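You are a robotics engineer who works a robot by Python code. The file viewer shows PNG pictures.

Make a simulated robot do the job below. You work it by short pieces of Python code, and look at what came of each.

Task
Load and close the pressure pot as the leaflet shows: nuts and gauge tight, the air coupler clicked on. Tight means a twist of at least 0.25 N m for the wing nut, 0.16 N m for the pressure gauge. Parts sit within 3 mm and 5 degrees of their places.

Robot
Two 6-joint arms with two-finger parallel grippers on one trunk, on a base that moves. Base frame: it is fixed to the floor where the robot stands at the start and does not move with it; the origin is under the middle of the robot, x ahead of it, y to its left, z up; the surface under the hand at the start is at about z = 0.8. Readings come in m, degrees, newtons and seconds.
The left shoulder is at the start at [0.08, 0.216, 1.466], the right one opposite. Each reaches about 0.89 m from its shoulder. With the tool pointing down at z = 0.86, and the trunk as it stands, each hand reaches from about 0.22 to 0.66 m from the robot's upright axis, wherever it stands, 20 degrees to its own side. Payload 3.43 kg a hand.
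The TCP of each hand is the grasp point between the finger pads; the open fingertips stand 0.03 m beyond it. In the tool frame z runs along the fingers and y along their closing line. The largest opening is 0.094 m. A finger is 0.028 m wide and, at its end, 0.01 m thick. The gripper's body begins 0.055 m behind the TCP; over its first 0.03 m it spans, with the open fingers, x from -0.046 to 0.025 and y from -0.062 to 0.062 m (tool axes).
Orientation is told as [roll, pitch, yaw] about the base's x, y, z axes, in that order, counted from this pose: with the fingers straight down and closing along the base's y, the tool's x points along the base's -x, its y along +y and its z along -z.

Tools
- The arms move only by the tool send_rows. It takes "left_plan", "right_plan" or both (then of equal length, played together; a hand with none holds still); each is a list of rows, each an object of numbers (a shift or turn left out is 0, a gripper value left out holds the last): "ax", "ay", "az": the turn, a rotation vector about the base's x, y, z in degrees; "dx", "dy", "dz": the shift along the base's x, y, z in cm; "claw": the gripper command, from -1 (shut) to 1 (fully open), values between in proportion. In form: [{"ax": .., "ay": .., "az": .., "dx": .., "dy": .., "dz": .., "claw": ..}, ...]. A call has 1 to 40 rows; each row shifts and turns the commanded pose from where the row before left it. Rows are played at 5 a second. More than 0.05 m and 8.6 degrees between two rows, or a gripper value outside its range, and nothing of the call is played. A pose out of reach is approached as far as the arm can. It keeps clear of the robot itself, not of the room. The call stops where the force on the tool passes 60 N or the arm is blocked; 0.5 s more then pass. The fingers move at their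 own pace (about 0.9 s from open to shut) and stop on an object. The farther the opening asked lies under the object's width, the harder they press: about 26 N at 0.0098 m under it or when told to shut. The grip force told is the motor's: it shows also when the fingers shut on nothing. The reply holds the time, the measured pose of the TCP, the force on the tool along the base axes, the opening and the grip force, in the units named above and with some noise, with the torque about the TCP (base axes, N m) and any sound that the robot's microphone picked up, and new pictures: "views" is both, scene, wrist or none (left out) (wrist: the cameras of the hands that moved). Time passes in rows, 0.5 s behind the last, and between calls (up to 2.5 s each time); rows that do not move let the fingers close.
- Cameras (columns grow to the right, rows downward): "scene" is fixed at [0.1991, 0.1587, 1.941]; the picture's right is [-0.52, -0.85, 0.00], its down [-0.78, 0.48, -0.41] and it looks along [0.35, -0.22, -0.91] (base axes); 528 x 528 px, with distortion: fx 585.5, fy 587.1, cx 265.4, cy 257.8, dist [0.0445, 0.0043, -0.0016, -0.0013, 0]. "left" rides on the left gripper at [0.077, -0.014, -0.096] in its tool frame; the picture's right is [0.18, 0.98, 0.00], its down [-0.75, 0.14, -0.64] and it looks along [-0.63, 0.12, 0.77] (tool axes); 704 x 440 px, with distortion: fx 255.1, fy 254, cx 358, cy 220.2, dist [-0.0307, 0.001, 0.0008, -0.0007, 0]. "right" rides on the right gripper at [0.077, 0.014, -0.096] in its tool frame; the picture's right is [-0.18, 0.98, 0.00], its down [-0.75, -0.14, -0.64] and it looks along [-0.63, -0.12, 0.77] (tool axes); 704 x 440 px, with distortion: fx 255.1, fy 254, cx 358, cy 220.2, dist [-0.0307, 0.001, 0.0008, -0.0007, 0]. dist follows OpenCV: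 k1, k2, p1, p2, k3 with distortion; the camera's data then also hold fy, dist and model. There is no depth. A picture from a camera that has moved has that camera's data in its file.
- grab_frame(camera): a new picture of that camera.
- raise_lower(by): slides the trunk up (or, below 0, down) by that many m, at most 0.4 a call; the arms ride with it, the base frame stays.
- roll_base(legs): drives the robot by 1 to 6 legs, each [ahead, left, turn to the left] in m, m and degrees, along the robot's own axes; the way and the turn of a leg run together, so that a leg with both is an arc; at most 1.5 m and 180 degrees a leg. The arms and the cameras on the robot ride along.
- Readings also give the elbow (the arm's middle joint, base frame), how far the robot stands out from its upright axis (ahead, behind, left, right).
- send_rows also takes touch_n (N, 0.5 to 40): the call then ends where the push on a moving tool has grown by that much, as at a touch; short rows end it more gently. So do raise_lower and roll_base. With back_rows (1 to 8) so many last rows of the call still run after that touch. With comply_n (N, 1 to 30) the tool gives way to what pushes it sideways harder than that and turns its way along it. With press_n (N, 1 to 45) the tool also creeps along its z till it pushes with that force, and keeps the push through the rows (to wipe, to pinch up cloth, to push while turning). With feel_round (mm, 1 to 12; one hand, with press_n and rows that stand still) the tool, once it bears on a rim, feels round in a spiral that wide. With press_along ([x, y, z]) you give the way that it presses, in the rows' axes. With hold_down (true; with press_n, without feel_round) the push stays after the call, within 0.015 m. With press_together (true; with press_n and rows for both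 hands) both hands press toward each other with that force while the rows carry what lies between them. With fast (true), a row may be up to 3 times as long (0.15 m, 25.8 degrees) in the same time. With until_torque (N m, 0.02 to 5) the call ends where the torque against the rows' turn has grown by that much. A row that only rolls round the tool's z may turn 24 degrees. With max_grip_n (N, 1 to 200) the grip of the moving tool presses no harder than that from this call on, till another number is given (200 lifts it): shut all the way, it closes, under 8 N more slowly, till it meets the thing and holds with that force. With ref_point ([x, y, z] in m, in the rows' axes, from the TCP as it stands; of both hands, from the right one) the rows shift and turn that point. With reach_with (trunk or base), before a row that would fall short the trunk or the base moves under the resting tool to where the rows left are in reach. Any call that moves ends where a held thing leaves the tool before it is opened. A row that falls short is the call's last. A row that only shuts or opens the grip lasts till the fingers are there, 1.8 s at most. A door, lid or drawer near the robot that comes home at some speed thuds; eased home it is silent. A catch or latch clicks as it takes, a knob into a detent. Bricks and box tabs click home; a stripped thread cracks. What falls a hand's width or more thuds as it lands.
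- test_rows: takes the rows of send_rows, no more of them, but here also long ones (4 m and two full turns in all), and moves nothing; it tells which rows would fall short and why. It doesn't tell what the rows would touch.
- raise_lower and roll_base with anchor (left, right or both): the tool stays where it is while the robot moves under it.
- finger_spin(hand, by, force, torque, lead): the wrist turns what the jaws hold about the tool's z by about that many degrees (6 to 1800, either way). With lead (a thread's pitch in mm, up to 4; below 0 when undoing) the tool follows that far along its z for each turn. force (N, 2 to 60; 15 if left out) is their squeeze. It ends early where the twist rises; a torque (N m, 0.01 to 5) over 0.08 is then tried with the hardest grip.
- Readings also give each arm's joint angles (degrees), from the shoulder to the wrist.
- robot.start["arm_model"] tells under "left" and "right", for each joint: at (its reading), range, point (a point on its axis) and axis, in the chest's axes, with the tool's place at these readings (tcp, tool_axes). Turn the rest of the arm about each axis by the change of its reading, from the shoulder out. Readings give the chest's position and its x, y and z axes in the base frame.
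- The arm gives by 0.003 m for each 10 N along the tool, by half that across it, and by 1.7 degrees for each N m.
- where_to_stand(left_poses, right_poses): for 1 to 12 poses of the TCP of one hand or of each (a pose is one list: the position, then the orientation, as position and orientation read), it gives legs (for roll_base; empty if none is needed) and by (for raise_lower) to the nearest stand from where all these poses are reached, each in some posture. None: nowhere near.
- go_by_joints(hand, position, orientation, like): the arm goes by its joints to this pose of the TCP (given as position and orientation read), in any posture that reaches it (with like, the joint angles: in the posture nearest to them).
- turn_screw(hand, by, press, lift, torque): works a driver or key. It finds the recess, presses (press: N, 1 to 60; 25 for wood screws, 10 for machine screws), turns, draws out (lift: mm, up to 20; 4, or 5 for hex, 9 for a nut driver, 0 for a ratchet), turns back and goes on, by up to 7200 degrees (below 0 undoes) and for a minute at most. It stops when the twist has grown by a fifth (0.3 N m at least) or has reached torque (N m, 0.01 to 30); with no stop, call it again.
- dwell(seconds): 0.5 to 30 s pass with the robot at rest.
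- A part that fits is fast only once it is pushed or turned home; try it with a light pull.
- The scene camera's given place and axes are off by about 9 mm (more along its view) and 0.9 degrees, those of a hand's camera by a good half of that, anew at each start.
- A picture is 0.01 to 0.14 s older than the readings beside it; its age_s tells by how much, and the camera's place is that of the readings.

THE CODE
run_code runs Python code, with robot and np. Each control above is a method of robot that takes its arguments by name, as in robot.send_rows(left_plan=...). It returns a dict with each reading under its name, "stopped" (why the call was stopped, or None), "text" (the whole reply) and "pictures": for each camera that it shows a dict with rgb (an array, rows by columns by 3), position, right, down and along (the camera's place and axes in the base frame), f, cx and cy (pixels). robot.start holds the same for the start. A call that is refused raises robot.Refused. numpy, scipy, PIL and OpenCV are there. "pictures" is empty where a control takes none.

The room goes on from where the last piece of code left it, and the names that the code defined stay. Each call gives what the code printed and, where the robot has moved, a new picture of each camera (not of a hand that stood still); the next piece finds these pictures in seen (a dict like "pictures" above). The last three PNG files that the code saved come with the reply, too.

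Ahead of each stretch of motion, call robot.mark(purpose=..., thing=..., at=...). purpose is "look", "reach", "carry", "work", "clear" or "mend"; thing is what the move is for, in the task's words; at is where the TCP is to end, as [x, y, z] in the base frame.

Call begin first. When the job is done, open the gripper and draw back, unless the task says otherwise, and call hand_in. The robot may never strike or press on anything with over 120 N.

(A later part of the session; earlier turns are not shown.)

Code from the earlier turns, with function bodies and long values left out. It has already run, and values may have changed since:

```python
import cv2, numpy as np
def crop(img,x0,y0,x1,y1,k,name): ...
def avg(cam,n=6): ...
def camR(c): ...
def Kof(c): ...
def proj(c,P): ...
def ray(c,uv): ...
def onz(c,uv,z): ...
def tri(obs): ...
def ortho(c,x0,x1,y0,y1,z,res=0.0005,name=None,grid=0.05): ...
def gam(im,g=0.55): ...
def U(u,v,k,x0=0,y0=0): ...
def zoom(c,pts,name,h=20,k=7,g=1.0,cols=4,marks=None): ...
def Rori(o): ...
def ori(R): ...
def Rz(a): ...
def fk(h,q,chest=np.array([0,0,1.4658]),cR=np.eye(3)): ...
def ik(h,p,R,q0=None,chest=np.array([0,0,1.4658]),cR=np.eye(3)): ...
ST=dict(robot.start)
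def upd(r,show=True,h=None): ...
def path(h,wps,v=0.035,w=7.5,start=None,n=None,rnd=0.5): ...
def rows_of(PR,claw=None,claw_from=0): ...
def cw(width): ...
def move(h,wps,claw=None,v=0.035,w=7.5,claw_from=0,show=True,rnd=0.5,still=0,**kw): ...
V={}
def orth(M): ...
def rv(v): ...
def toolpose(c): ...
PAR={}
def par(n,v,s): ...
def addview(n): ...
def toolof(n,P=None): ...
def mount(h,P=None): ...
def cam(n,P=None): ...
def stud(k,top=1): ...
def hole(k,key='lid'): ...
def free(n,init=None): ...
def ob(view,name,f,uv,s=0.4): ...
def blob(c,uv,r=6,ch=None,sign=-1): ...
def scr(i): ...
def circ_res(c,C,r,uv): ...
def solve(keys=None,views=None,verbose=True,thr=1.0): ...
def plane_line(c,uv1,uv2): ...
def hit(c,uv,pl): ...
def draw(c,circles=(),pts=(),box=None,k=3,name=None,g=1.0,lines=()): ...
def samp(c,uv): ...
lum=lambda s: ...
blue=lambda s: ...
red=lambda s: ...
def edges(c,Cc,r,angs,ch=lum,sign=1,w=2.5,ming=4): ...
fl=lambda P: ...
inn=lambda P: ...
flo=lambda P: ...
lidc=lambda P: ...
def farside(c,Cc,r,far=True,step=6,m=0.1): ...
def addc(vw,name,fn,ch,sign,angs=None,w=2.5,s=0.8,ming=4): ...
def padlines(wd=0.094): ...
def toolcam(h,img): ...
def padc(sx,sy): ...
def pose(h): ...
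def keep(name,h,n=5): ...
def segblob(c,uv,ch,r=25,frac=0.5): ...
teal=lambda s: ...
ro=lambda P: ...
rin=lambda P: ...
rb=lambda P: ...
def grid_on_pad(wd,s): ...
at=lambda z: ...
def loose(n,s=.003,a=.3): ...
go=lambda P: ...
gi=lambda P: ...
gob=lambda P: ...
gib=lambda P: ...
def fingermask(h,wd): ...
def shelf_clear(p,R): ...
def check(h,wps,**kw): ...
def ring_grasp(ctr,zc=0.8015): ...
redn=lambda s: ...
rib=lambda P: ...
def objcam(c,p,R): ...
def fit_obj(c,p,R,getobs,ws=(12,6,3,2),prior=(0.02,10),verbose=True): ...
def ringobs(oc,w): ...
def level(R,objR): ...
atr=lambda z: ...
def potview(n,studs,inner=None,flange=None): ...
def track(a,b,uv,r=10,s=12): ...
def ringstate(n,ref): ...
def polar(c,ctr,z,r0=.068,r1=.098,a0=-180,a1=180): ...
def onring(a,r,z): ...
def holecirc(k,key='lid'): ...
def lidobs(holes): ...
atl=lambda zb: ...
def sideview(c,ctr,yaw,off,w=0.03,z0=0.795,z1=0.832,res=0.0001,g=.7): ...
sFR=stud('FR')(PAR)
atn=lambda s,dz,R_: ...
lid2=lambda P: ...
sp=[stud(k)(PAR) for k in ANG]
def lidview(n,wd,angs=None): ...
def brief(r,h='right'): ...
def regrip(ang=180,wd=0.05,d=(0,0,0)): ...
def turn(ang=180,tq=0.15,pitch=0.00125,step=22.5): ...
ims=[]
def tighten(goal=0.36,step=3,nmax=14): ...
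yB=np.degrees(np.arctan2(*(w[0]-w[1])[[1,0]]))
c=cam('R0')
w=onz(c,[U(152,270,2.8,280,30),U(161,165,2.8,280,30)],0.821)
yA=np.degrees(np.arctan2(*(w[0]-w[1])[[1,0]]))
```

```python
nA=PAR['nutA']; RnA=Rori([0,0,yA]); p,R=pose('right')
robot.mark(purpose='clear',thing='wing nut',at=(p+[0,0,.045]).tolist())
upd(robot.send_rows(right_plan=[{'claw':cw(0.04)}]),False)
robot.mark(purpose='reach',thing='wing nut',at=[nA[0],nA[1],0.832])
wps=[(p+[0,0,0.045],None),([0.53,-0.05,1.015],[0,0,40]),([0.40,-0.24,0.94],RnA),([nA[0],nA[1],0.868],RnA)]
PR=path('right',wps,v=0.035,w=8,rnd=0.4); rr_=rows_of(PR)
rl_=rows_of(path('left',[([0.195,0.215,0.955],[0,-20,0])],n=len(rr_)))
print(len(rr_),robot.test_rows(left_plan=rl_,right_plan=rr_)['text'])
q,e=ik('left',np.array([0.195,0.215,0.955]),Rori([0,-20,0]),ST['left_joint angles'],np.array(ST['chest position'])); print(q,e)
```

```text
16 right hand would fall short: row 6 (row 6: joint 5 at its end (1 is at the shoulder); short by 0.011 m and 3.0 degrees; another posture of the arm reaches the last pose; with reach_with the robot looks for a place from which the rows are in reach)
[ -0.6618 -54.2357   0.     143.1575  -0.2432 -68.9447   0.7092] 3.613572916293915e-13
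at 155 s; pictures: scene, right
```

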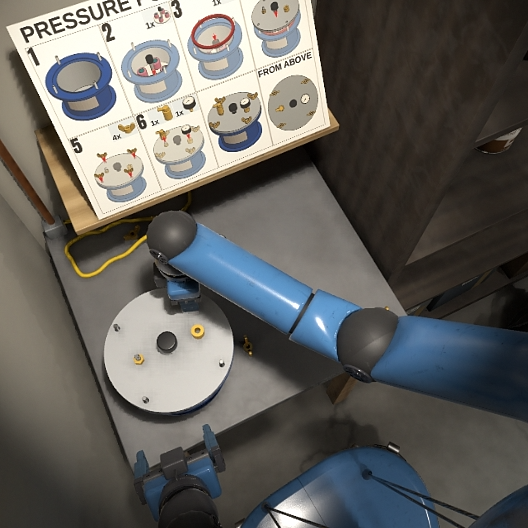

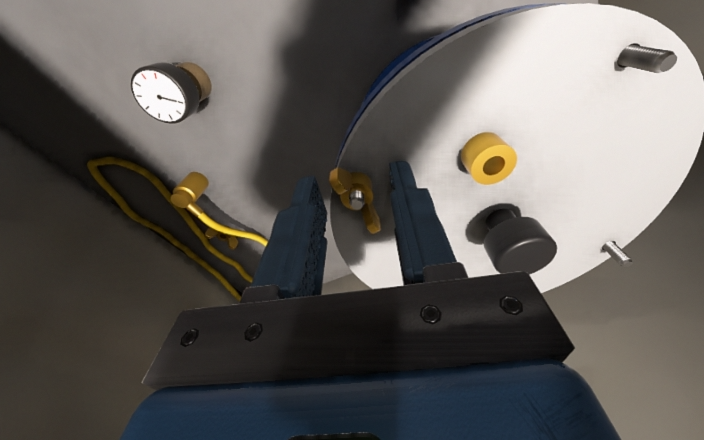

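```python
keep('R47','right')
wps=[(p+[0,0,0.038],None),([0.555,-0.01,0.998],[0,0,50]),([0.40,-0.24,0.91],RnA),([nA[0],nA[1],0.868],RnA)]
rr_=rows_of(path('right',wps,v=0.035,w=8,rnd=0.3)); rl_=rows_of(path('left',[([0.195,0.215,0.955],[0,-20,0])],n=len(rr_)))
t=robot.test_rows(left_plan=rl_,right_plan=rr_)['text']; print(t); assert 'every' in t
upd(robot.send_rows(left_plan=rl_,right_plan=rr_))
keep('R48','right');keep('S20','scene',10)
draw(cam('R48'),[(np.r_[nA[:2],.811],.0095),(np.r_[nA[:2],.811],.004)],[],(290,90,420,210),8,'a.png',.7);
```

```text
every row is in reach
t: 158.4
left_position: [0.1929, 0.2149, 0.9558]
left_orientation: [-0.3, -20.0, 0.0]
left_ft_force: [-0.3, 0.5, 1.0]
left_wrist_torque: [0.04, 0.01, 0.01]
left_grip_width: 0.0939
left_finger_force: 0.1
left_joint angles: [0.7, -54.4, 0.0, 143.4, 0.5, -69.0, -0.9]
right_position: [0.3816, -0.2711, 0.8666]
right_orientation: [-0.1, 0.1, -19.2]
right_ft_force: [0.7, -0.1, -0.7]
right_wrist_torque: [0.01, 0.04, -0.02]
right_grip_width: 0.0398
right_finger_force: 0.0
right_joint angles: [10.2, -7.9, 0.0, 105.2, 0.0, -97.5, 8.9]
left joints allow a turn about the tool's z of: [170.0, -170.0]
right joints allow a turn about the tool's z of: [160.0, -180.0]
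robot x, y, heading: [-0.0011, 0.003, -0.1]
chest position: [0.0005, -0.0001, 1.4322]
at 158 s; pictures: scene, right, left, a.png
```

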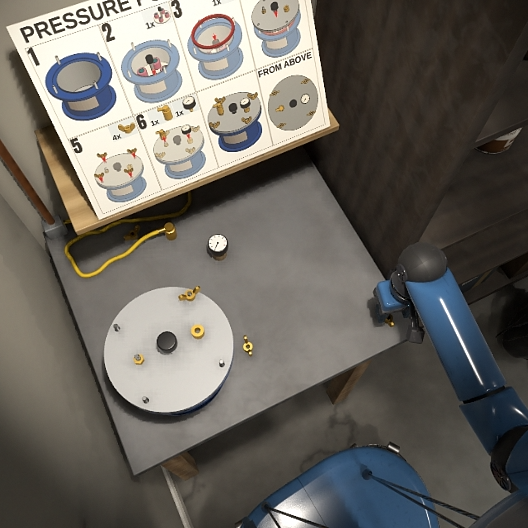

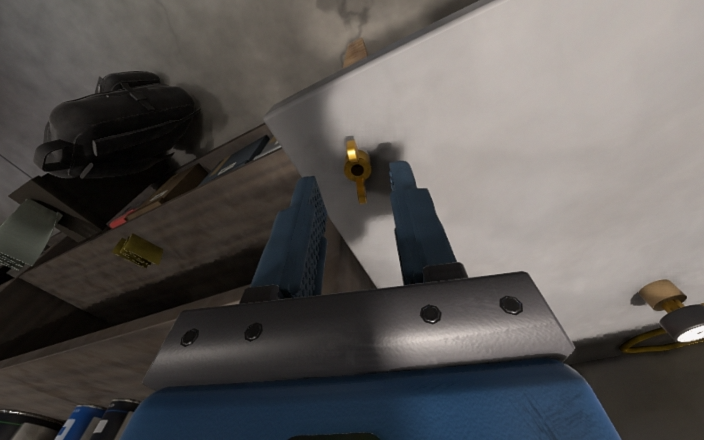

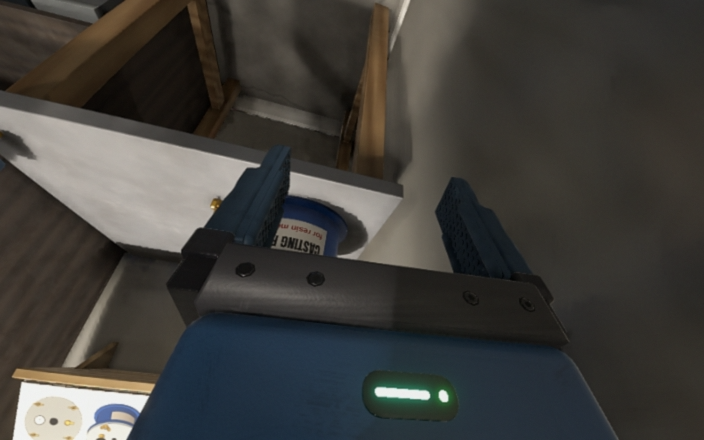

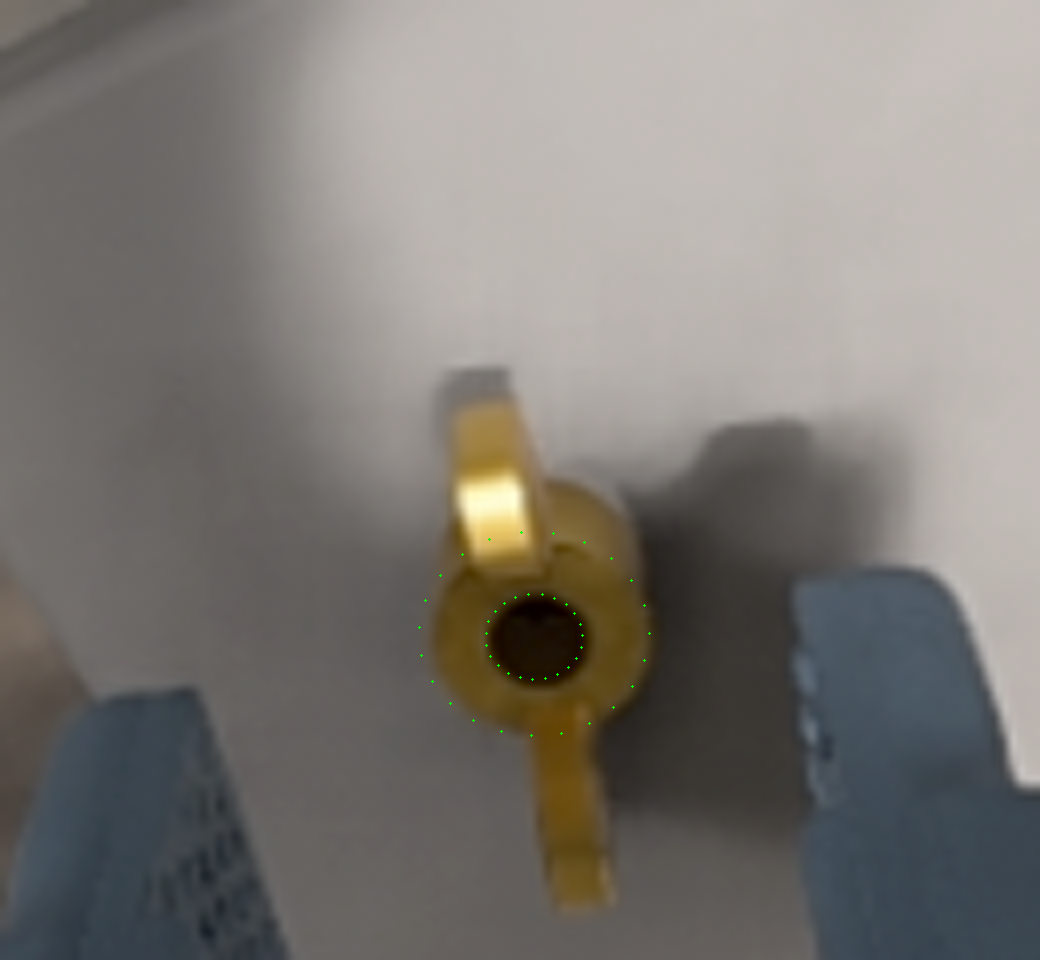

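```python
def pick_nut(view,uv,Rn,tag):
    hp=onz(cam(view),uv,0.8112)[0]
    rows=rows_of(path('right',[([hp[0],hp[1],0.8318],Rn)],start=toolof(view),n=4))
    brief(upd(robot.send_rows(right_plan=rows+[{'claw':-1}]),False))
    keep(tag,'right'); p,R=toolof(tag); b=blob(V[tag],proj(cam(tag),hp)[0],10,lambda s:s[...,0])
    h2=onz(cam(tag),b,0.8112)[0]; t=R.T@(np.r_[h2[:2],0.80]-p); print('nut in tool',t,h2-hp); return t
nut_t=pick_nut('R48',U(540,642,8,290,90),RnA,'R49')
sNL=stud('NL')(PAR); Rs_=Rori([0,0,170]); p,R=pose('right')
wps=[(p+[0,0,0.04],None),([0.39,-0.12,0.955],[0,-4,45]),([0.40,0.05,1.0],[0,-8,105]),(atn(sNL,0.028,Rs_)+[-0.012,-0.03,0],[0,0,162]),(atn(sNL,0.006,Rs_),Rs_)]
check('right',wps,v=0.035,w=8)
```

```text
t 160.4 p [0.3838, -0.2722, 0.8316] o [0.4, 0.0, -18.6] F [0.2, -0.5, -0.2]  T [-0.02, -0.02, 0.02] w 0.0171 25.8 []
nut in tool [0.0017 0.0004 0.0321] [-0.0012 -0.0003  0.    ]
shelf clearance 0.2129 | every row is in reach
at 160 s; pictures: scene, right
```

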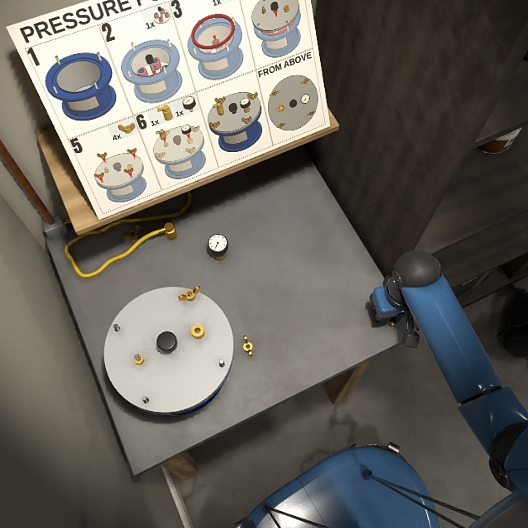

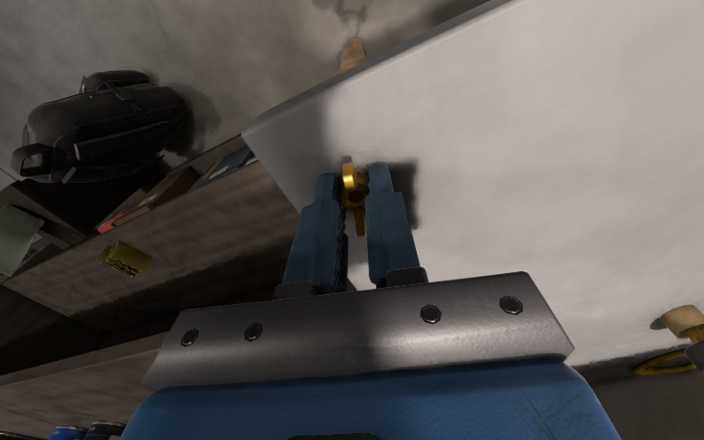

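```python
robot.mark(purpose='carry',thing='wing nut',at=[sNL[0],sNL[1],0.971])
move('right',wps,v=0.035,w=8,show=False); brief(ST)
p,R=lidview('R50',.017); print('nut - stud',p+R@nut_t-sNL,PAR['v_R50'])
top=p+R@nut_t+[0,0,.0112]
draw(cam('R50'),[lid2(PAR),(top,.004),(top,.009)]+[(s,.003) for s in sp],[],(150,60,450,300),4.5,'b.png',.7);
```

```text
t 166.3 p [0.4566, 0.2144, 0.9912] o [0.1, -0.1, 170.3] F [1.5, 0.8, -0.2] [-0.72, -0.34, -0.94] T [-0.02, 0.01, -0.02] w 0.0171 25.7 []
nut - stud [0.0027 0.0009 0.0061] [ 0.0007  0.0004  0.0004 -0.0001 -0.0008  0.0006]
at 166 s; pictures: scene, right, b.png
```

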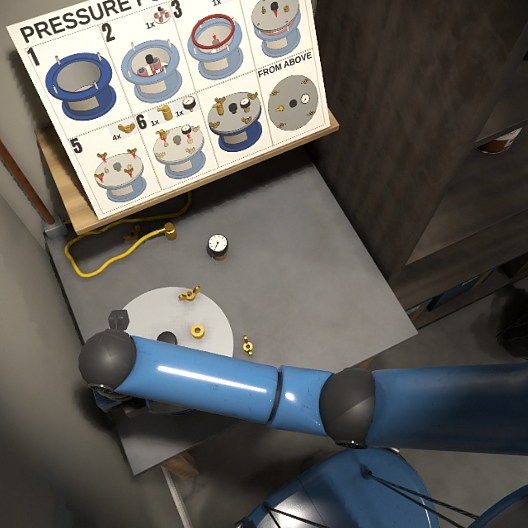

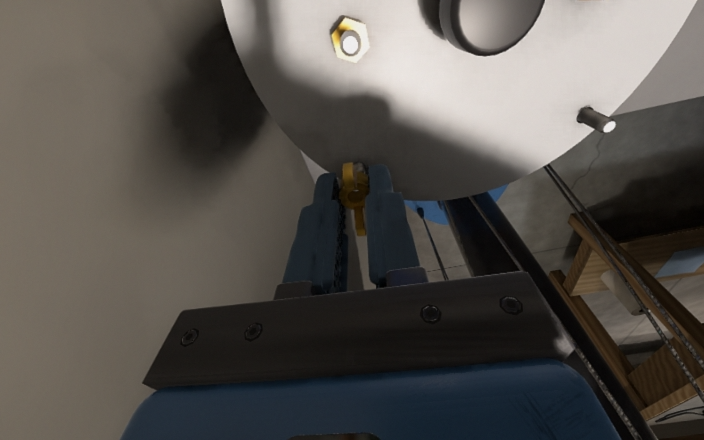

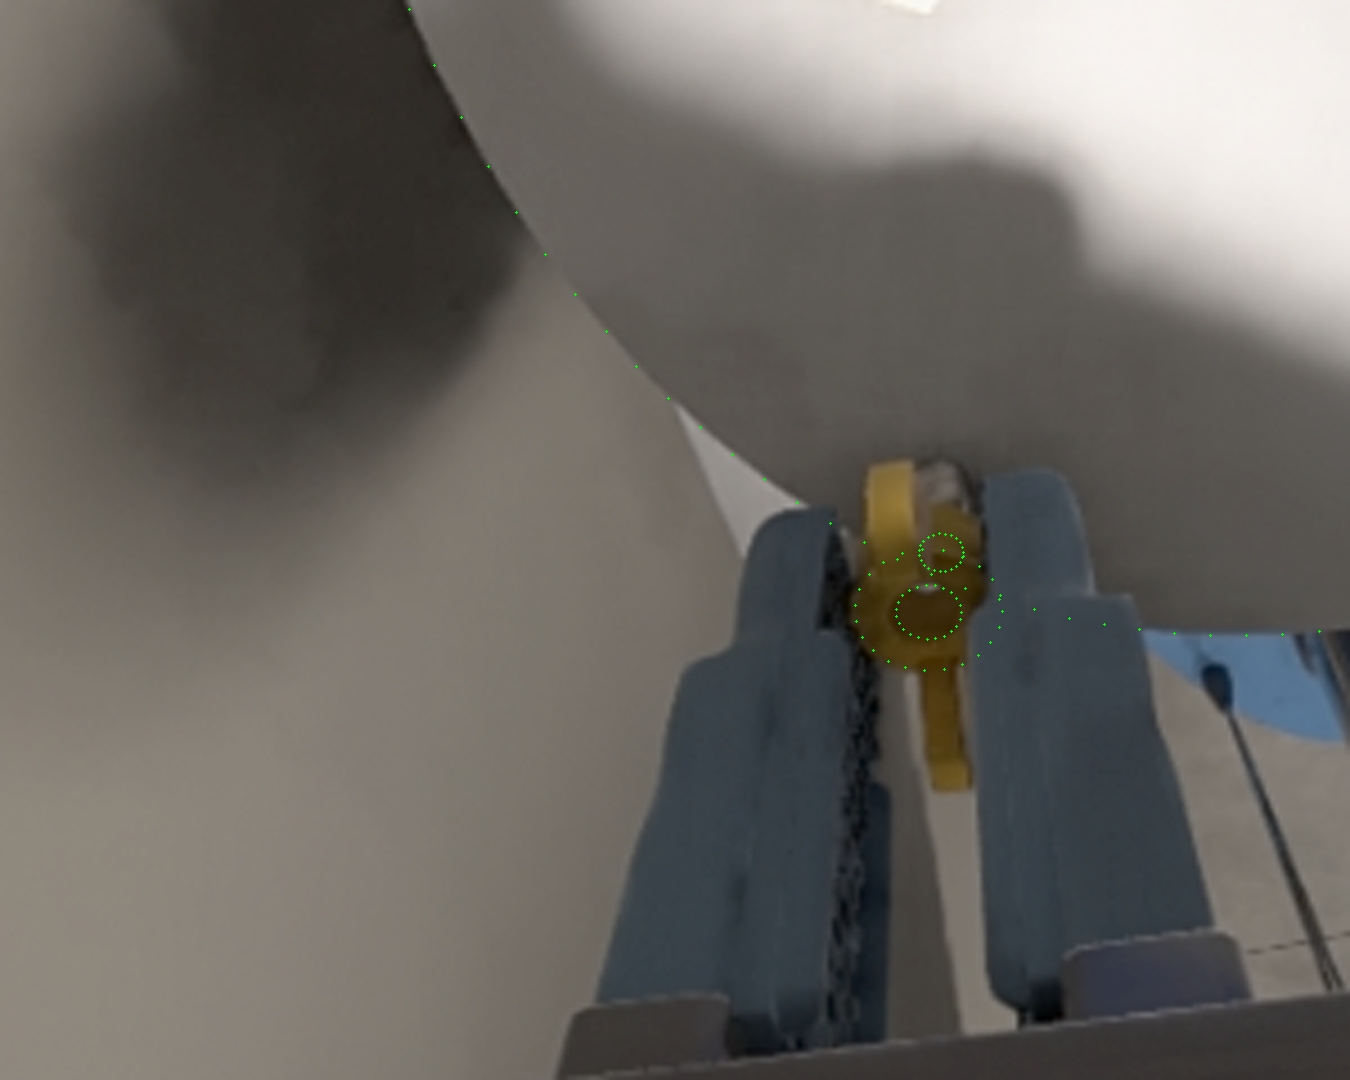

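```python
nut_t[1]=0.0
ob('R50','studNR',stud('NR'),blob(V['R50'],(608,126),7,sign=1),0.3); solve(['v_R50'],['R50'])
p,R=toolof('R50'); e=p+R@nut_t-sNL; print(e)
rows=[{'dx':-e[0]*100,'dy':-e[1]*100,'dz':-0.2},{'dz':-0.2},{'dz':-0.2},{'dz':-0.2},{'dz':-0.3},{'dz':-0.3},{'dz':-0.3}]+[{'dz':-0.15}]*5
brief(upd(robot.send_rows(right_plan=rows,touch_n=3),False))
p,R=lidview('R51',.017); print('nut - stud',p+R@nut_t-sNL)
draw(cam('R51'),[(s,.003) for s in sp],[],(300,140,420,260),6,'b.png',.7);
```

```text
cir ('R50', 'lid') 26 0.08 0.48
cost 7.971226400849041 34
[0.0024 0.0017 0.0056]
t 169.1 p [0.4549, 0.2129, 0.9729] o [-0.2, -0.2, 170.2] F [0.3, -0.1, 0.3]  T [0.03, -0.01, 0.01] w 0.0171 25.8 ["stopped in row 12 (right hand): the force on the tool changed by as much as was asked; the commanded pose now lies on the row's line, as far along as the tool got"]
nut - stud [ 0.0004 -0.0001 -0.0129]
at 169 s; pictures: scene, right, b.png
```

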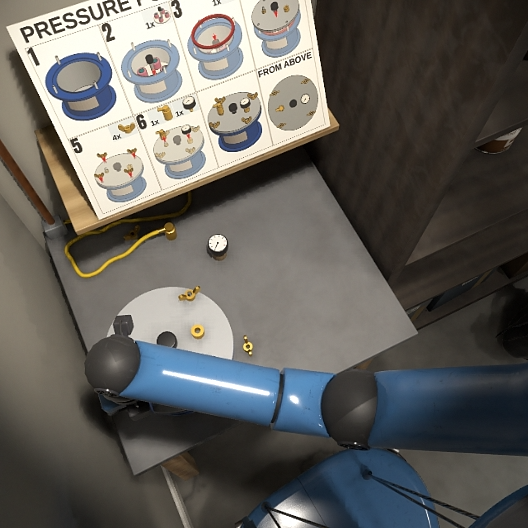

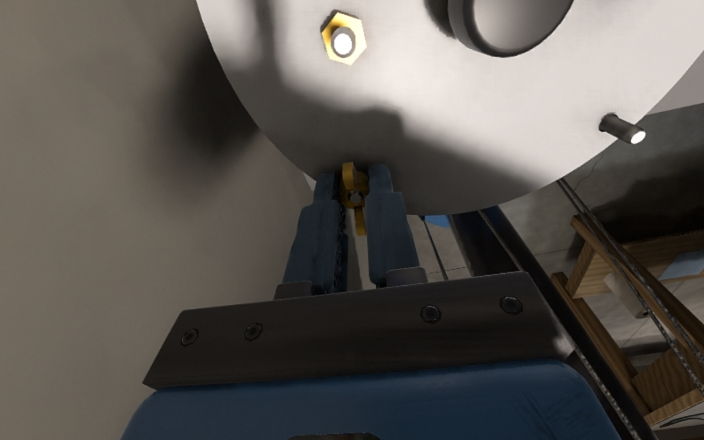

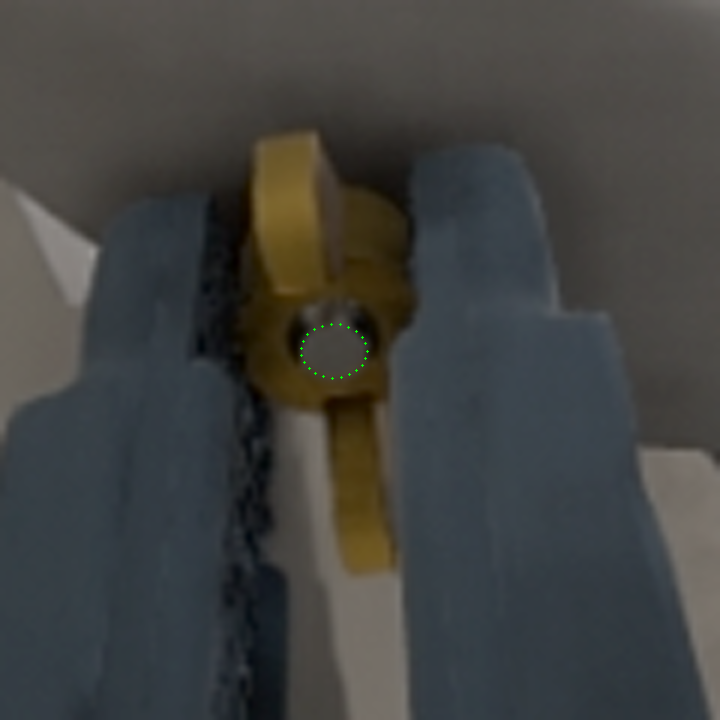

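```python
def first_turn(t,ang=180):
    p,R=pose('right'); n=8; rows=[]; o=R@t; o[2]=0
    for i in range(n):
        o2=Rz(-ang/n)@o; d=(o-o2)*100; o=o2
        rows.append({'az':-ang/n,'dx':float(d[0]),'dy':float(d[1]),'dz':-0.015})
    return brief(upd(robot.send_rows(right_plan=rows,until_torque=0.2),False))
def run_down(s,tag,k0=1,k1=8):
    for k in range(k0,k1):
        p,R=lidview('%s%d'%(tag,k),.017); e=s+[0,0,0.0188-0.000625*k]-p
        if k>k0: e=e*0.5*(np.abs(e)>0.0005)
        regrip(d=e); r=turn(tq=0.2)
        if r['stopped']: break
    p,R=lidview('%s_end'%tag,.017); print('tcp - stud',p-s)
    crop(gam(V['%s_end'%tag]['rgb'],.7),300,140,420,260,6,'a.png')
robot.mark(purpose='work',thing='wing nut',at=[sNL[0],sNL[1],0.967])
r=first_turn(nut_t*0.8)
if not r['stopped']: run_down(sNL,'Rb')
```

```text
t 171.0 p [0.457, 0.2124, 0.9713] o [-0.2, -0.3, -10.0] F [2.4, 0.3, 1.1]  T [-0.02, -0.04, 0.02] w 0.0171 26.2 []
t 175.0 p [0.4545, 0.2113, 0.9705] o [-0.3, 0.0, 170.2] F [0.7, 1.0, 0.4]  T [0.04, 0.01, -0.02] w 0.0171 26.6 []
t 177.0 p [0.456, 0.2117, 0.971] o [-0.1, -0.4, -9.8] F [4.1, 2.0, 0.6]  T [-0.02, -0.12, 0.0] w 0.0171 25.7 []
t 181.2 p [0.4547, 0.2128, 0.9714] o [-0.6, -0.2, 170.5] F [0.5, 2.5, 0.6]  T [0.08, -0.02, 0.03] w 0.0171 26.4 []
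t 183.4 p [0.4578, 0.2116, 0.9705] o [-0.3, -0.5, -9.9] F [3.0, 1.4, 0.4]  T [0.16, -0.09, 0.01] w 0.0171 26.3 []
t 187.8 p [0.4544, 0.2123, 0.9704] o [-0.3, -0.3, 170.3] F [0.6, 1.9, 1.3]  T [0.04, -0.01, -0.02] w 0.0171 25.9 []
t 190.0 p [0.4562, 0.2127, 0.9682] o [-0.2, -0.4, -9.7] F [3.9, 1.4, 0.6]  T [0.15, -0.11, 0.02] w 0.0171 25.6 []
t 194.8 p [0.4543, 0.2115, 0.9708] o [-0.3, -0.1, 170.3] F [0.2, -0.1, 1.7]  T [0.05, -0.01, -0.02] w 0.0171 26.2 []
t 196.7 p [0.4563, 0.2119, 0.9693] o [0.0, -0.6, -9.9] F [5.0, 1.9, 0.0]  T [-0.03, -0.03, 0.01] w 0.0171 26.2 []
t 200.9 p [0.455, 0.2128, 0.9698] o [-0.2, -0.2, 170.4] F [0.0, 0.6, 1.0]  T [0.01, -0.02, 0.02] w 0.0171 25.6 []
t 202.9 p [0.4566, 0.212, 0.9676] o [-0.2, -0.6, -9.9] F [3.5, 2.1, 0.7]  T [-0.03, -0.1, 0.06] w 0.0171 25.9 []
t 207.3 p [0.4551, 0.2121, 0.9694] o [-0.3, -0.3, 170.0] F [0.8, 0.7, 0.2]  T [0.01, -0.03, 0.06] w 0.0171 26.3 []
t 209.4 p [0.457, 0.2131, 0.9681] o [-0.1, -0.5, -9.9] F [4.5, 2.2, 2.0]  T [-0.04, -0.01, 0.04] w 0.0171 26.1 []
t 213.6 p [0.456, 0.2128, 0.9664] o [-0.3, -0.4, 170.3] F [0.2, 1.9, 0.1]  T [0.04, 0.03, 0.02] w 0.0169 26.4 []
t 215.5 p [0.4539, 0.2128, 0.9668] o [0.1, -0.2, -9.8] F [0.3, 2.4, 0.8]  T [0.11, 0.04, 0.11] w 0.0161 26.2 []
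tcp - stud [-0.002   0.0004  0.013 ]
at 216 s; pictures: scene, right, a.png
```

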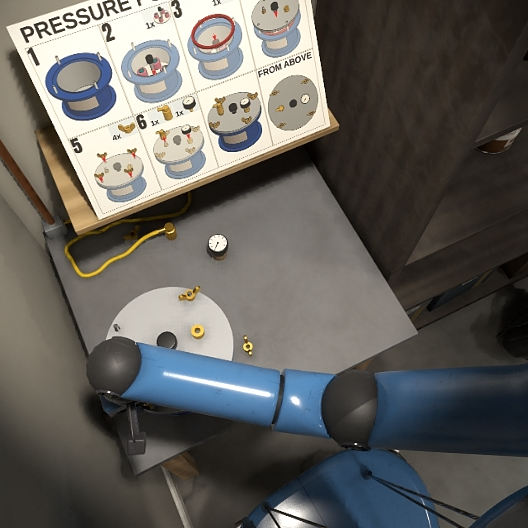

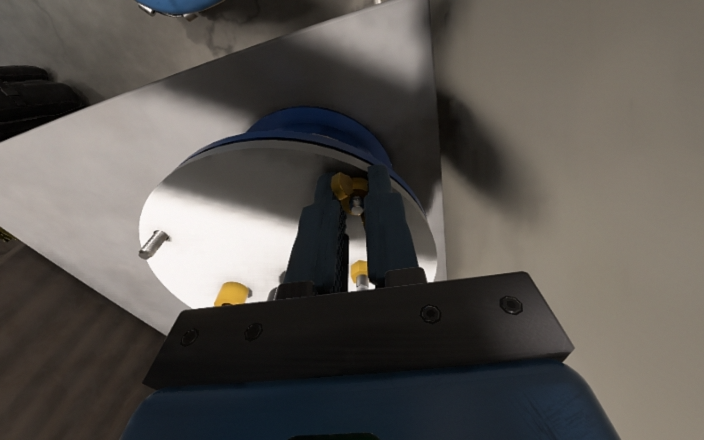

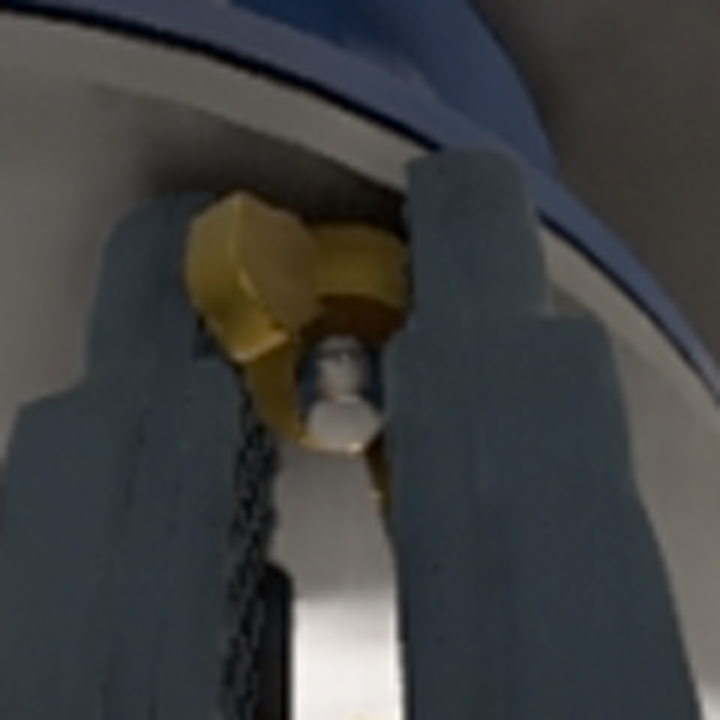

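```python
c=cam('S20'); print('skirting',onz(c,[(165,470),(187,526)],0.08),onz(c,[(170,470),(192,526)],0.0))
pl=plane_line(cam('R12'),(93,100),(93,280)); print('corner',hit(cam('L2'),[U(1243,700,3.4,30,0),U(1228,880,3.4,30,0)],pl),hit(cam('L1'),[U(748,490,2)],pl))
print('table left',onz(c,[(50,250),(134,474)],0.8))
for yw in (-40,-50): print(yw,sNL+Rori([0,0,yw])@[0.098,0.032,-0.1])
```

```text
skirting [[0.4674 0.3069 0.08  ]
 [0.3015 0.3217 0.08  ]] [[0.4711 0.3005 0.    ]
 [0.2983 0.3165 0.    ]]
corner [[0.9282 0.2674 0.8564]
 [0.9355 0.2709 1.0103]] [[0.9322 0.2701 0.8017]]
table left [[0.8785 0.2509 0.8   ]
 [0.3848 0.2971 0.8   ]]
-40 [0.4018 0.2997 1.0534]
-50 [0.4178 0.3079 1.0534]
at 216 s; pictures: none, as the robot has not moved
```

```python
brief(upd(robot.send_rows(right_plan=[{'az':-5,'dy':0.025,'dx':0.01}]*4),False))
tighten(0.37,4,4)
keep('R52','right')
```

```text
t 216.8 p [0.4533, 0.2133, 0.9657] o [-0.2, 0.2, -29.6] F [-2.5, 0.4, 0.4]  T [0.1, -0.13, 0.22] w 0.0161 26.2 []
t 217.2 p [0.4533, 0.2134, 0.9657] o [-0.1, 0.1, -33.3] F [-2.4, 0.9, 1.1]  T [0.05, -0.06, 0.2] w 0.0161 25.6 []
t 217.8 p [0.4534, 0.2135, 0.9656] o [-0.1, 0.0, -37.6] F [-2.0, 0.8, 0.1]  T [0.13, -0.05, 0.29] w 0.016 25.8 []
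t 218.2 p [0.4535, 0.2135, 0.9656] o [0.1, 0.1, -41.2] F [-0.5, 2.2, 1.6]  T [0.12, 0.01, 0.29] w 0.016 25.9 []
t 218.7 p [0.4535, 0.2136, 0.9656] o [0.0, 0.0, -45.1] F [-0.5, 2.7, 0.0]  T [0.25, 0.16, 0.37] w 0.016 25.5 []
at 219 s; pictures: scene, right
```

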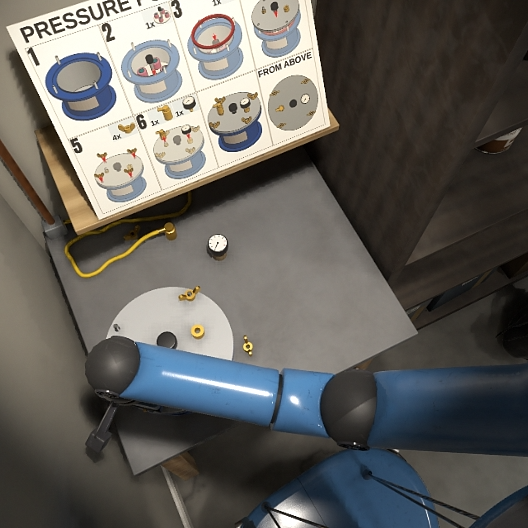

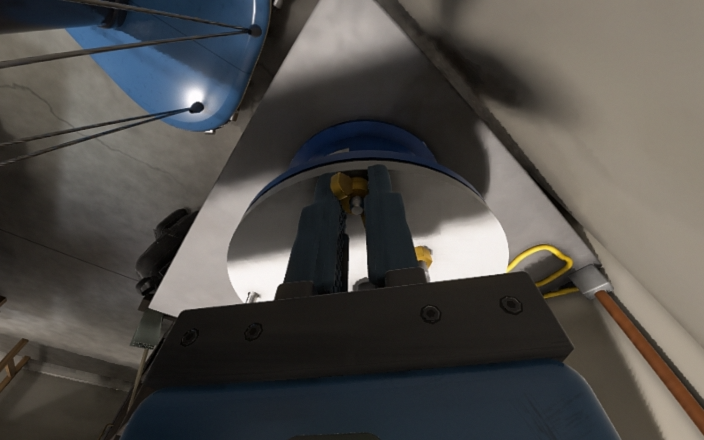

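```python
p,R=pose('right')
robot.mark(purpose='clear',thing='wing nut',at=(p+[0,0,.042]).tolist())
upd(robot.send_rows(right_plan=[{'claw':cw(0.056)}]),False)
nB=PAR['nutB']; RnB=Rori([0,-25,yB+90]); gp_t=np.array([0.001,0,0.021]); g=np.r_[nB[:2],0.8165]-RnB@gp_t
back=lambda g,R,s: g-R[:,2]*s
robot.mark(purpose='reach',thing='wing nut',at=g.tolist())
wps=[(p+[0,0,0.042],None),([0.435,0.10,1.01],[0,-12,15]),([0.452,-0.04,0.99],[0,-25,68]),(back(g,RnB,0.125),RnB),(back(g,RnB,0.035),RnB)]
check('right',wps+[(g,RnB)],w=8,rnd=0.4)
move('right',wps,w=8,rnd=0.4,show=False);brief(ST)
keep('R53','right');keep('S21','scene',10)
draw(cam('R53'),[(np.r_[nB[:2],.811],.009),(np.r_[nB[:2],.811],.004)],[],(290,100,420,220),8,'a.png',.7);
```

```text
shelf clearance 0.186 | every row is in reach
t 224.3 p [0.4736, -0.0192, 0.867] o [-0.2, -24.8, 76.1] F [0.5, -0.3, -1.1] [-0.79, 1.47, 0.26] T [-0.02, 0.0, -0.01] w 0.056 0.1 []
at 224 s; pictures: scene, right, a.png
```

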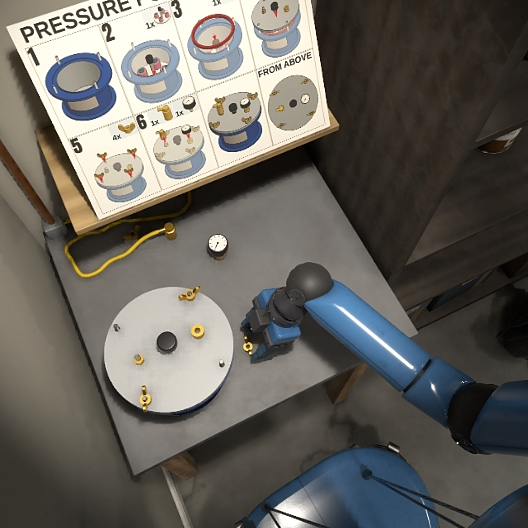

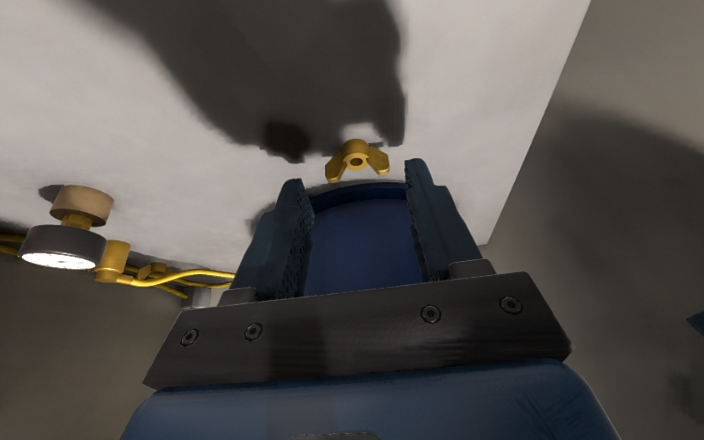

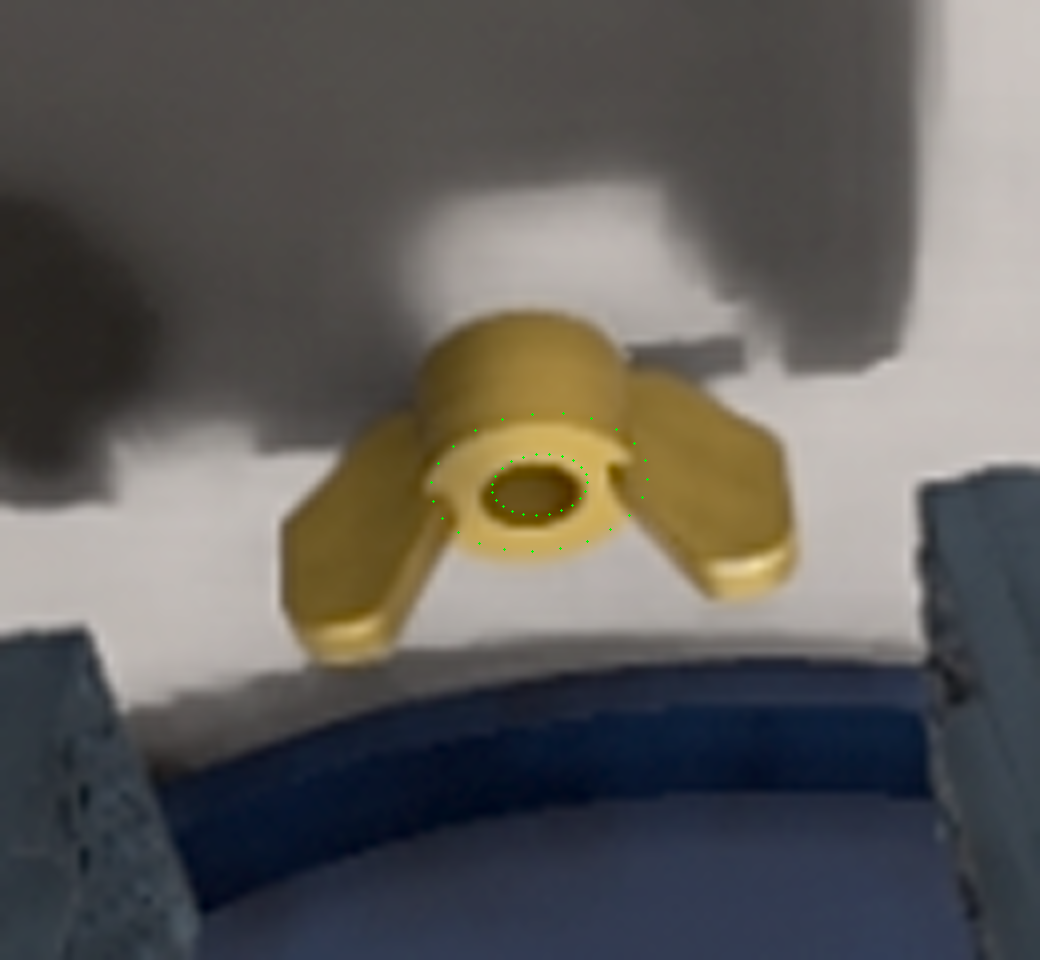

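```python
ob('R53','nutB',free('nutB'),U(531,495,8,290,100),0.3); solve(['v_R53'],['R53'],False)
w=onz(cam('R53'),[U(283,530,8,290,100),U(779,440,8,290,100)],0.8135); print(np.degrees(np.arctan2(*(w[0]-w[1])[[1,0]])),np.linalg.norm(w[0]-w[1]))
rows=rows_of(path('right',[(g,RnB)],start=toolof('R53'),n=4))
brief(upd(robot.send_rows(right_plan=rows),False)); keep('R54','right')
brief(upd(robot.send_rows(right_plan=[{'claw':-1}]),False)); keep('R55','right')
crop(np.hstack([gam(V[n]['rgb'],.7)[130:240,295:420] for n in ['R54','R55']]),0,0,250,110,6,'a.png')
```

```text
-12.729542259292705 0.040868715548016445
t 225.3 p [0.4769, -0.0048, 0.8355] o [0.3, -24.8, 76.3] F [-0.8, 0.6, 0.3]  T [0.0, 0.04, -0.02] w 0.056 0.1 []
t 226.7 p [0.4767, -0.0035, 0.8368] o [0.2, -25.2, 76.1] F [0.2, 1.1, 0.3] [0.03, 0.03, 0.19] T [0.01, 0.01, -0.01] w 0.0409 25.9 []
at 227 s; pictures: scene, right, a.png
```

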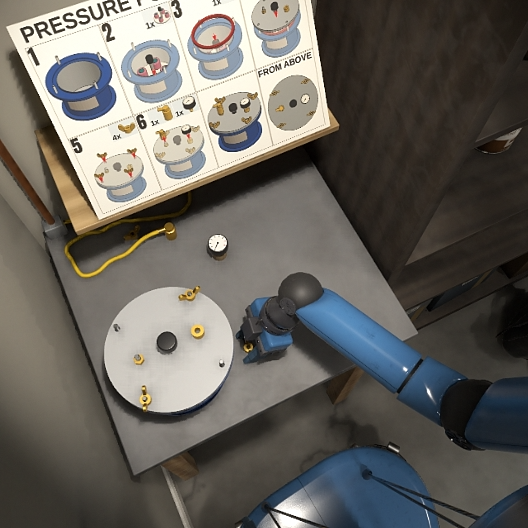

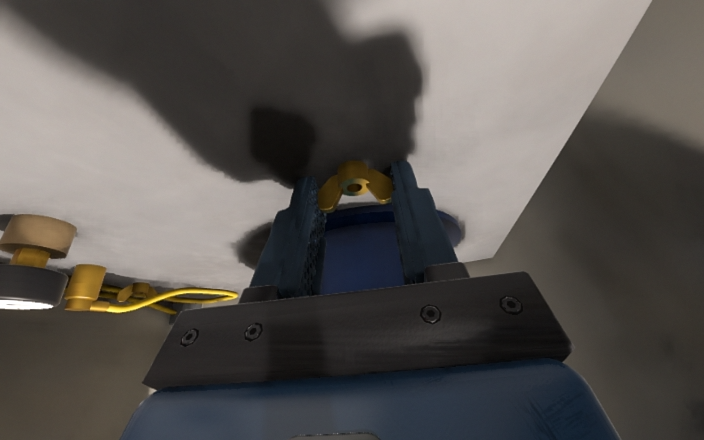

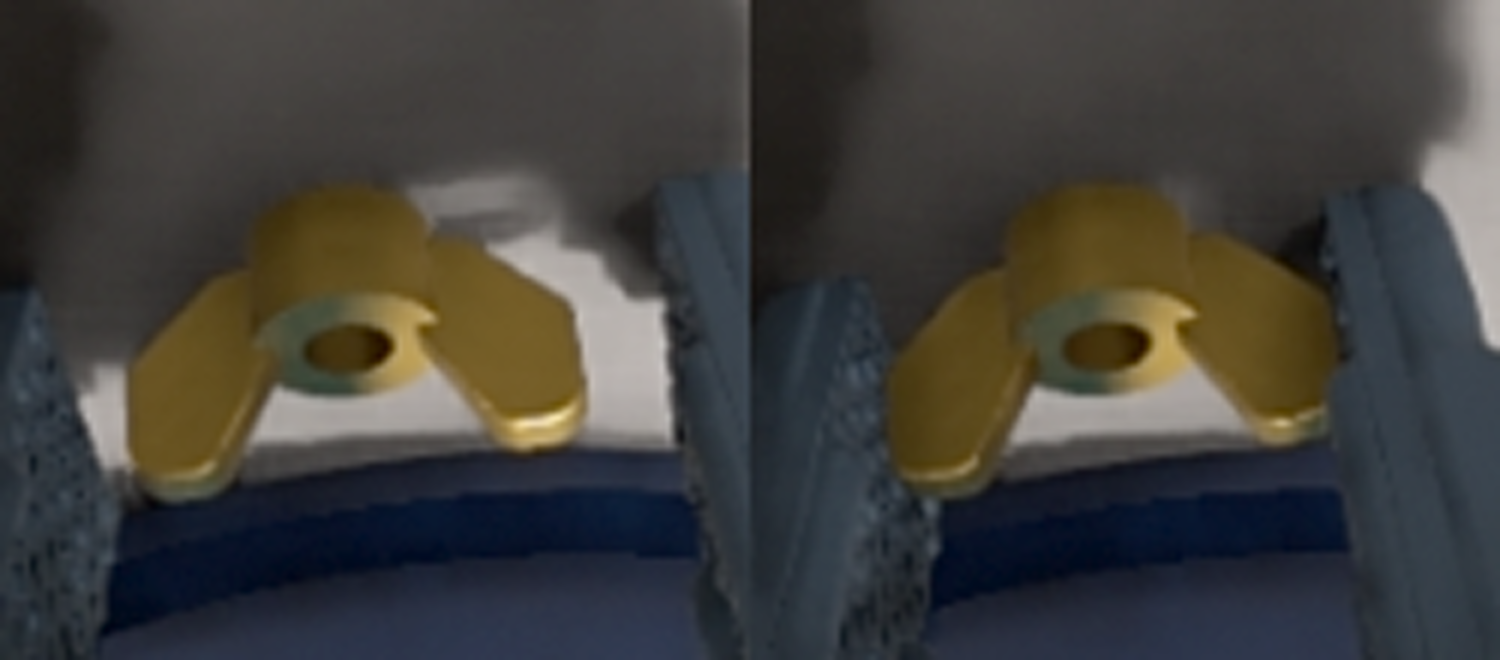

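```python
V['R54']['tp']=((V['R54']['tp'][0]+V['R55']['tp'][0])/2,orth(V['R54']['tp'][1]+V['R55']['tp'][1]))
ob('R54','nutB',free('nutB'),U(348,348,6,295,130),0.3); solve(['v_R54'],['R54'],False)
p,R=toolof('R54'); nut_t=R.T@(np.r_[nB[:2],nB[2]-0.011]-p); nut_t[1]+=0.0007; print(nut_t); Rs_=Rz(0)@R
sNR=stud('NR')(PAR); p,R=pose('right')
robot.mark(purpose='carry',thing='wing nut',at=atn(sNR,-0.013,Rs_).tolist())
wps=[(back(p,R,0.14),None),(atn(sNR,0.024,Rs_)+[0.008,-0.085,0],Rs_),(atn(sNR,0.02,Rs_)+[0,-0.012,0],Rs_),(atn(sNR,0.009,Rs_),Rs_)]
check('right',wps,v=0.028,rnd=0.4)
move('right',wps,v=0.028,rnd=0.4,show=False);brief(ST)
p,R=lidview('R56',.041); print('nut - stud',p+R@nut_t-sNR,PAR['v_R56'])
bot=p+R@nut_t
draw(cam('R56'),[(bot+[0,0,.011],.004),(bot,.0086)]+[(s,.003) for s in sp],[],(295,110,420,240),8,'b.png',.7);
```

```text
[ 0.0084 -0.0004  0.0364]
shelf clearance 0.1857 | every row is in reach
t 229.6 p [0.44, 0.0664, 0.999] o [0.2, -25.0, 76.1] F [0.3, -0.3, 0.3] [0.03, 0.03, 0.19] T [-0.02, -0.01, -0.01] w 0.0409 26.1 []
nut - stud [-0.0004 -0.0007  0.0085] [ 0.     -0.0005 -0.0008 -0.0013  0.001  -0.0003]
at 230 s; pictures: scene, right, b.png
```

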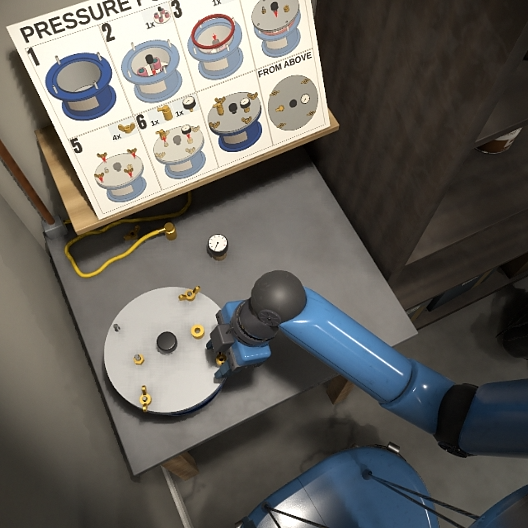

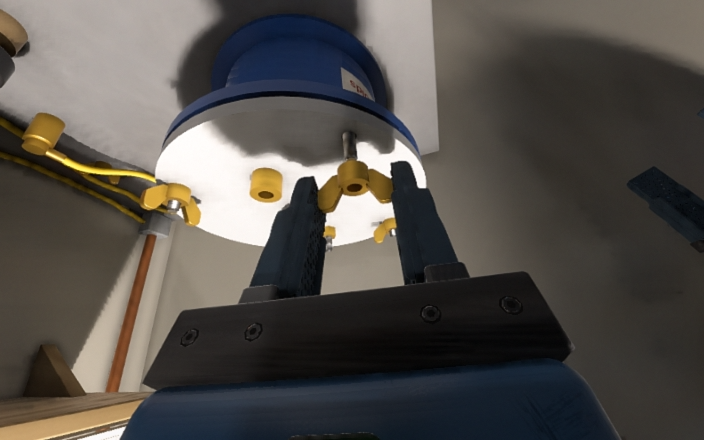

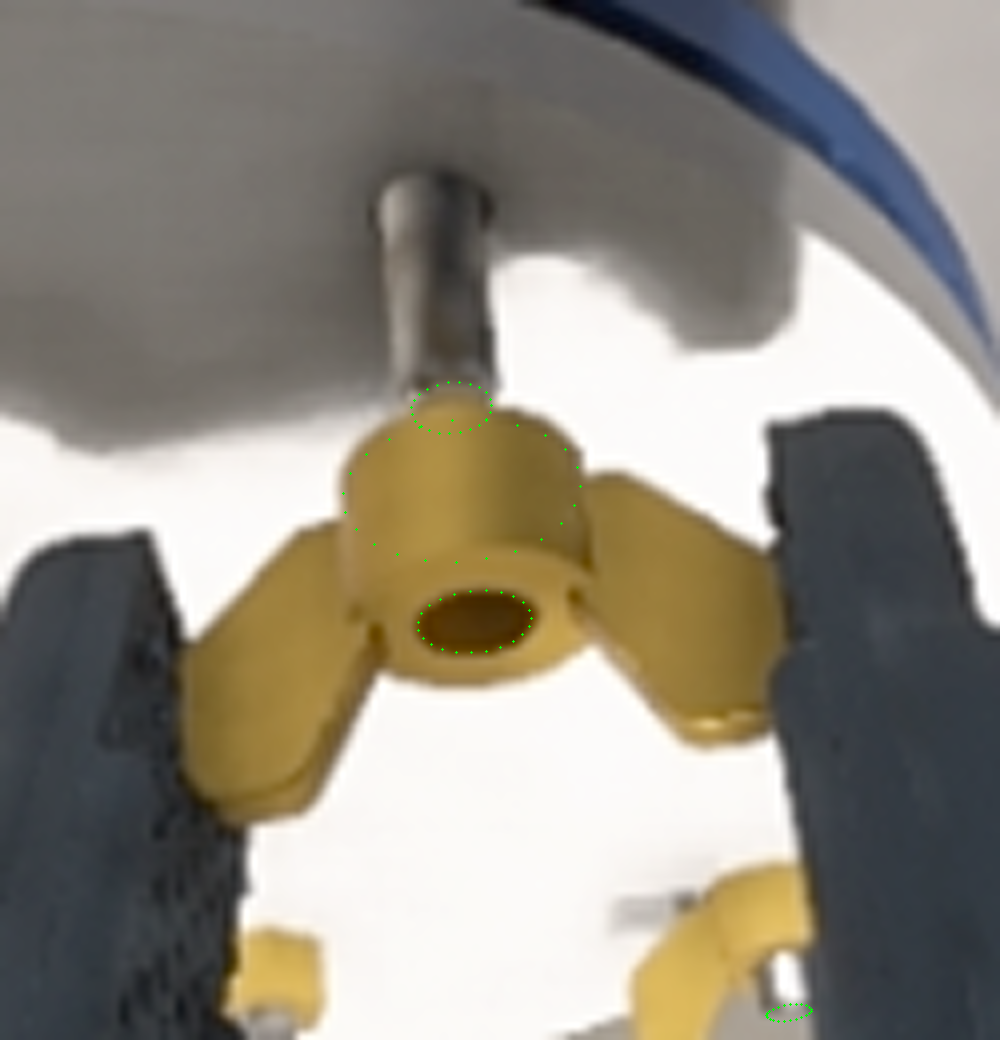

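```python
ob('R56','studNR',stud('NR'),U(446,407,8,295,110),0.25); solve(['v_R56'],['R56'],False)
p,R=toolof('R56'); e=p+R@nut_t-sNR; print(e)
rows=[{'dx':-e[0]*100,'dy':-e[1]*100,'dz':-0.4},{'dz':-0.3},{'dz':-0.2},{'dz':-0.2},{'dz':-0.3},{'dz':-0.3},{'dz':-0.3}]+[{'dz':-0.15}]*5
brief(upd(robot.send_rows(right_plan=rows,touch_n=3),False))
p,R=lidview('R57',.041); print('nut - stud',p+R@nut_t-sNR)
draw(cam('R57'),[(s,.003) for s in sp],[],(295,120,420,240),7,'b.png',.7);
```

```text
[-0.0007 -0.0005  0.0086]
t 232.1 p [0.4405, 0.0666, 0.9774] o [0.3, -25.0, 76.1] F [0.2, 0.5, 0.4]  T [-0.02, 0.04, 0.02] w 0.0409 26.4 ["stopped in row 10 (right hand): the force on the tool changed by as much as was asked; the commanded pose now lies on the row's line, as far along as the tool got"]
nut - stud [ 0.0005 -0.0004 -0.0129]
at 232 s; pictures: scene, right, b.png
```

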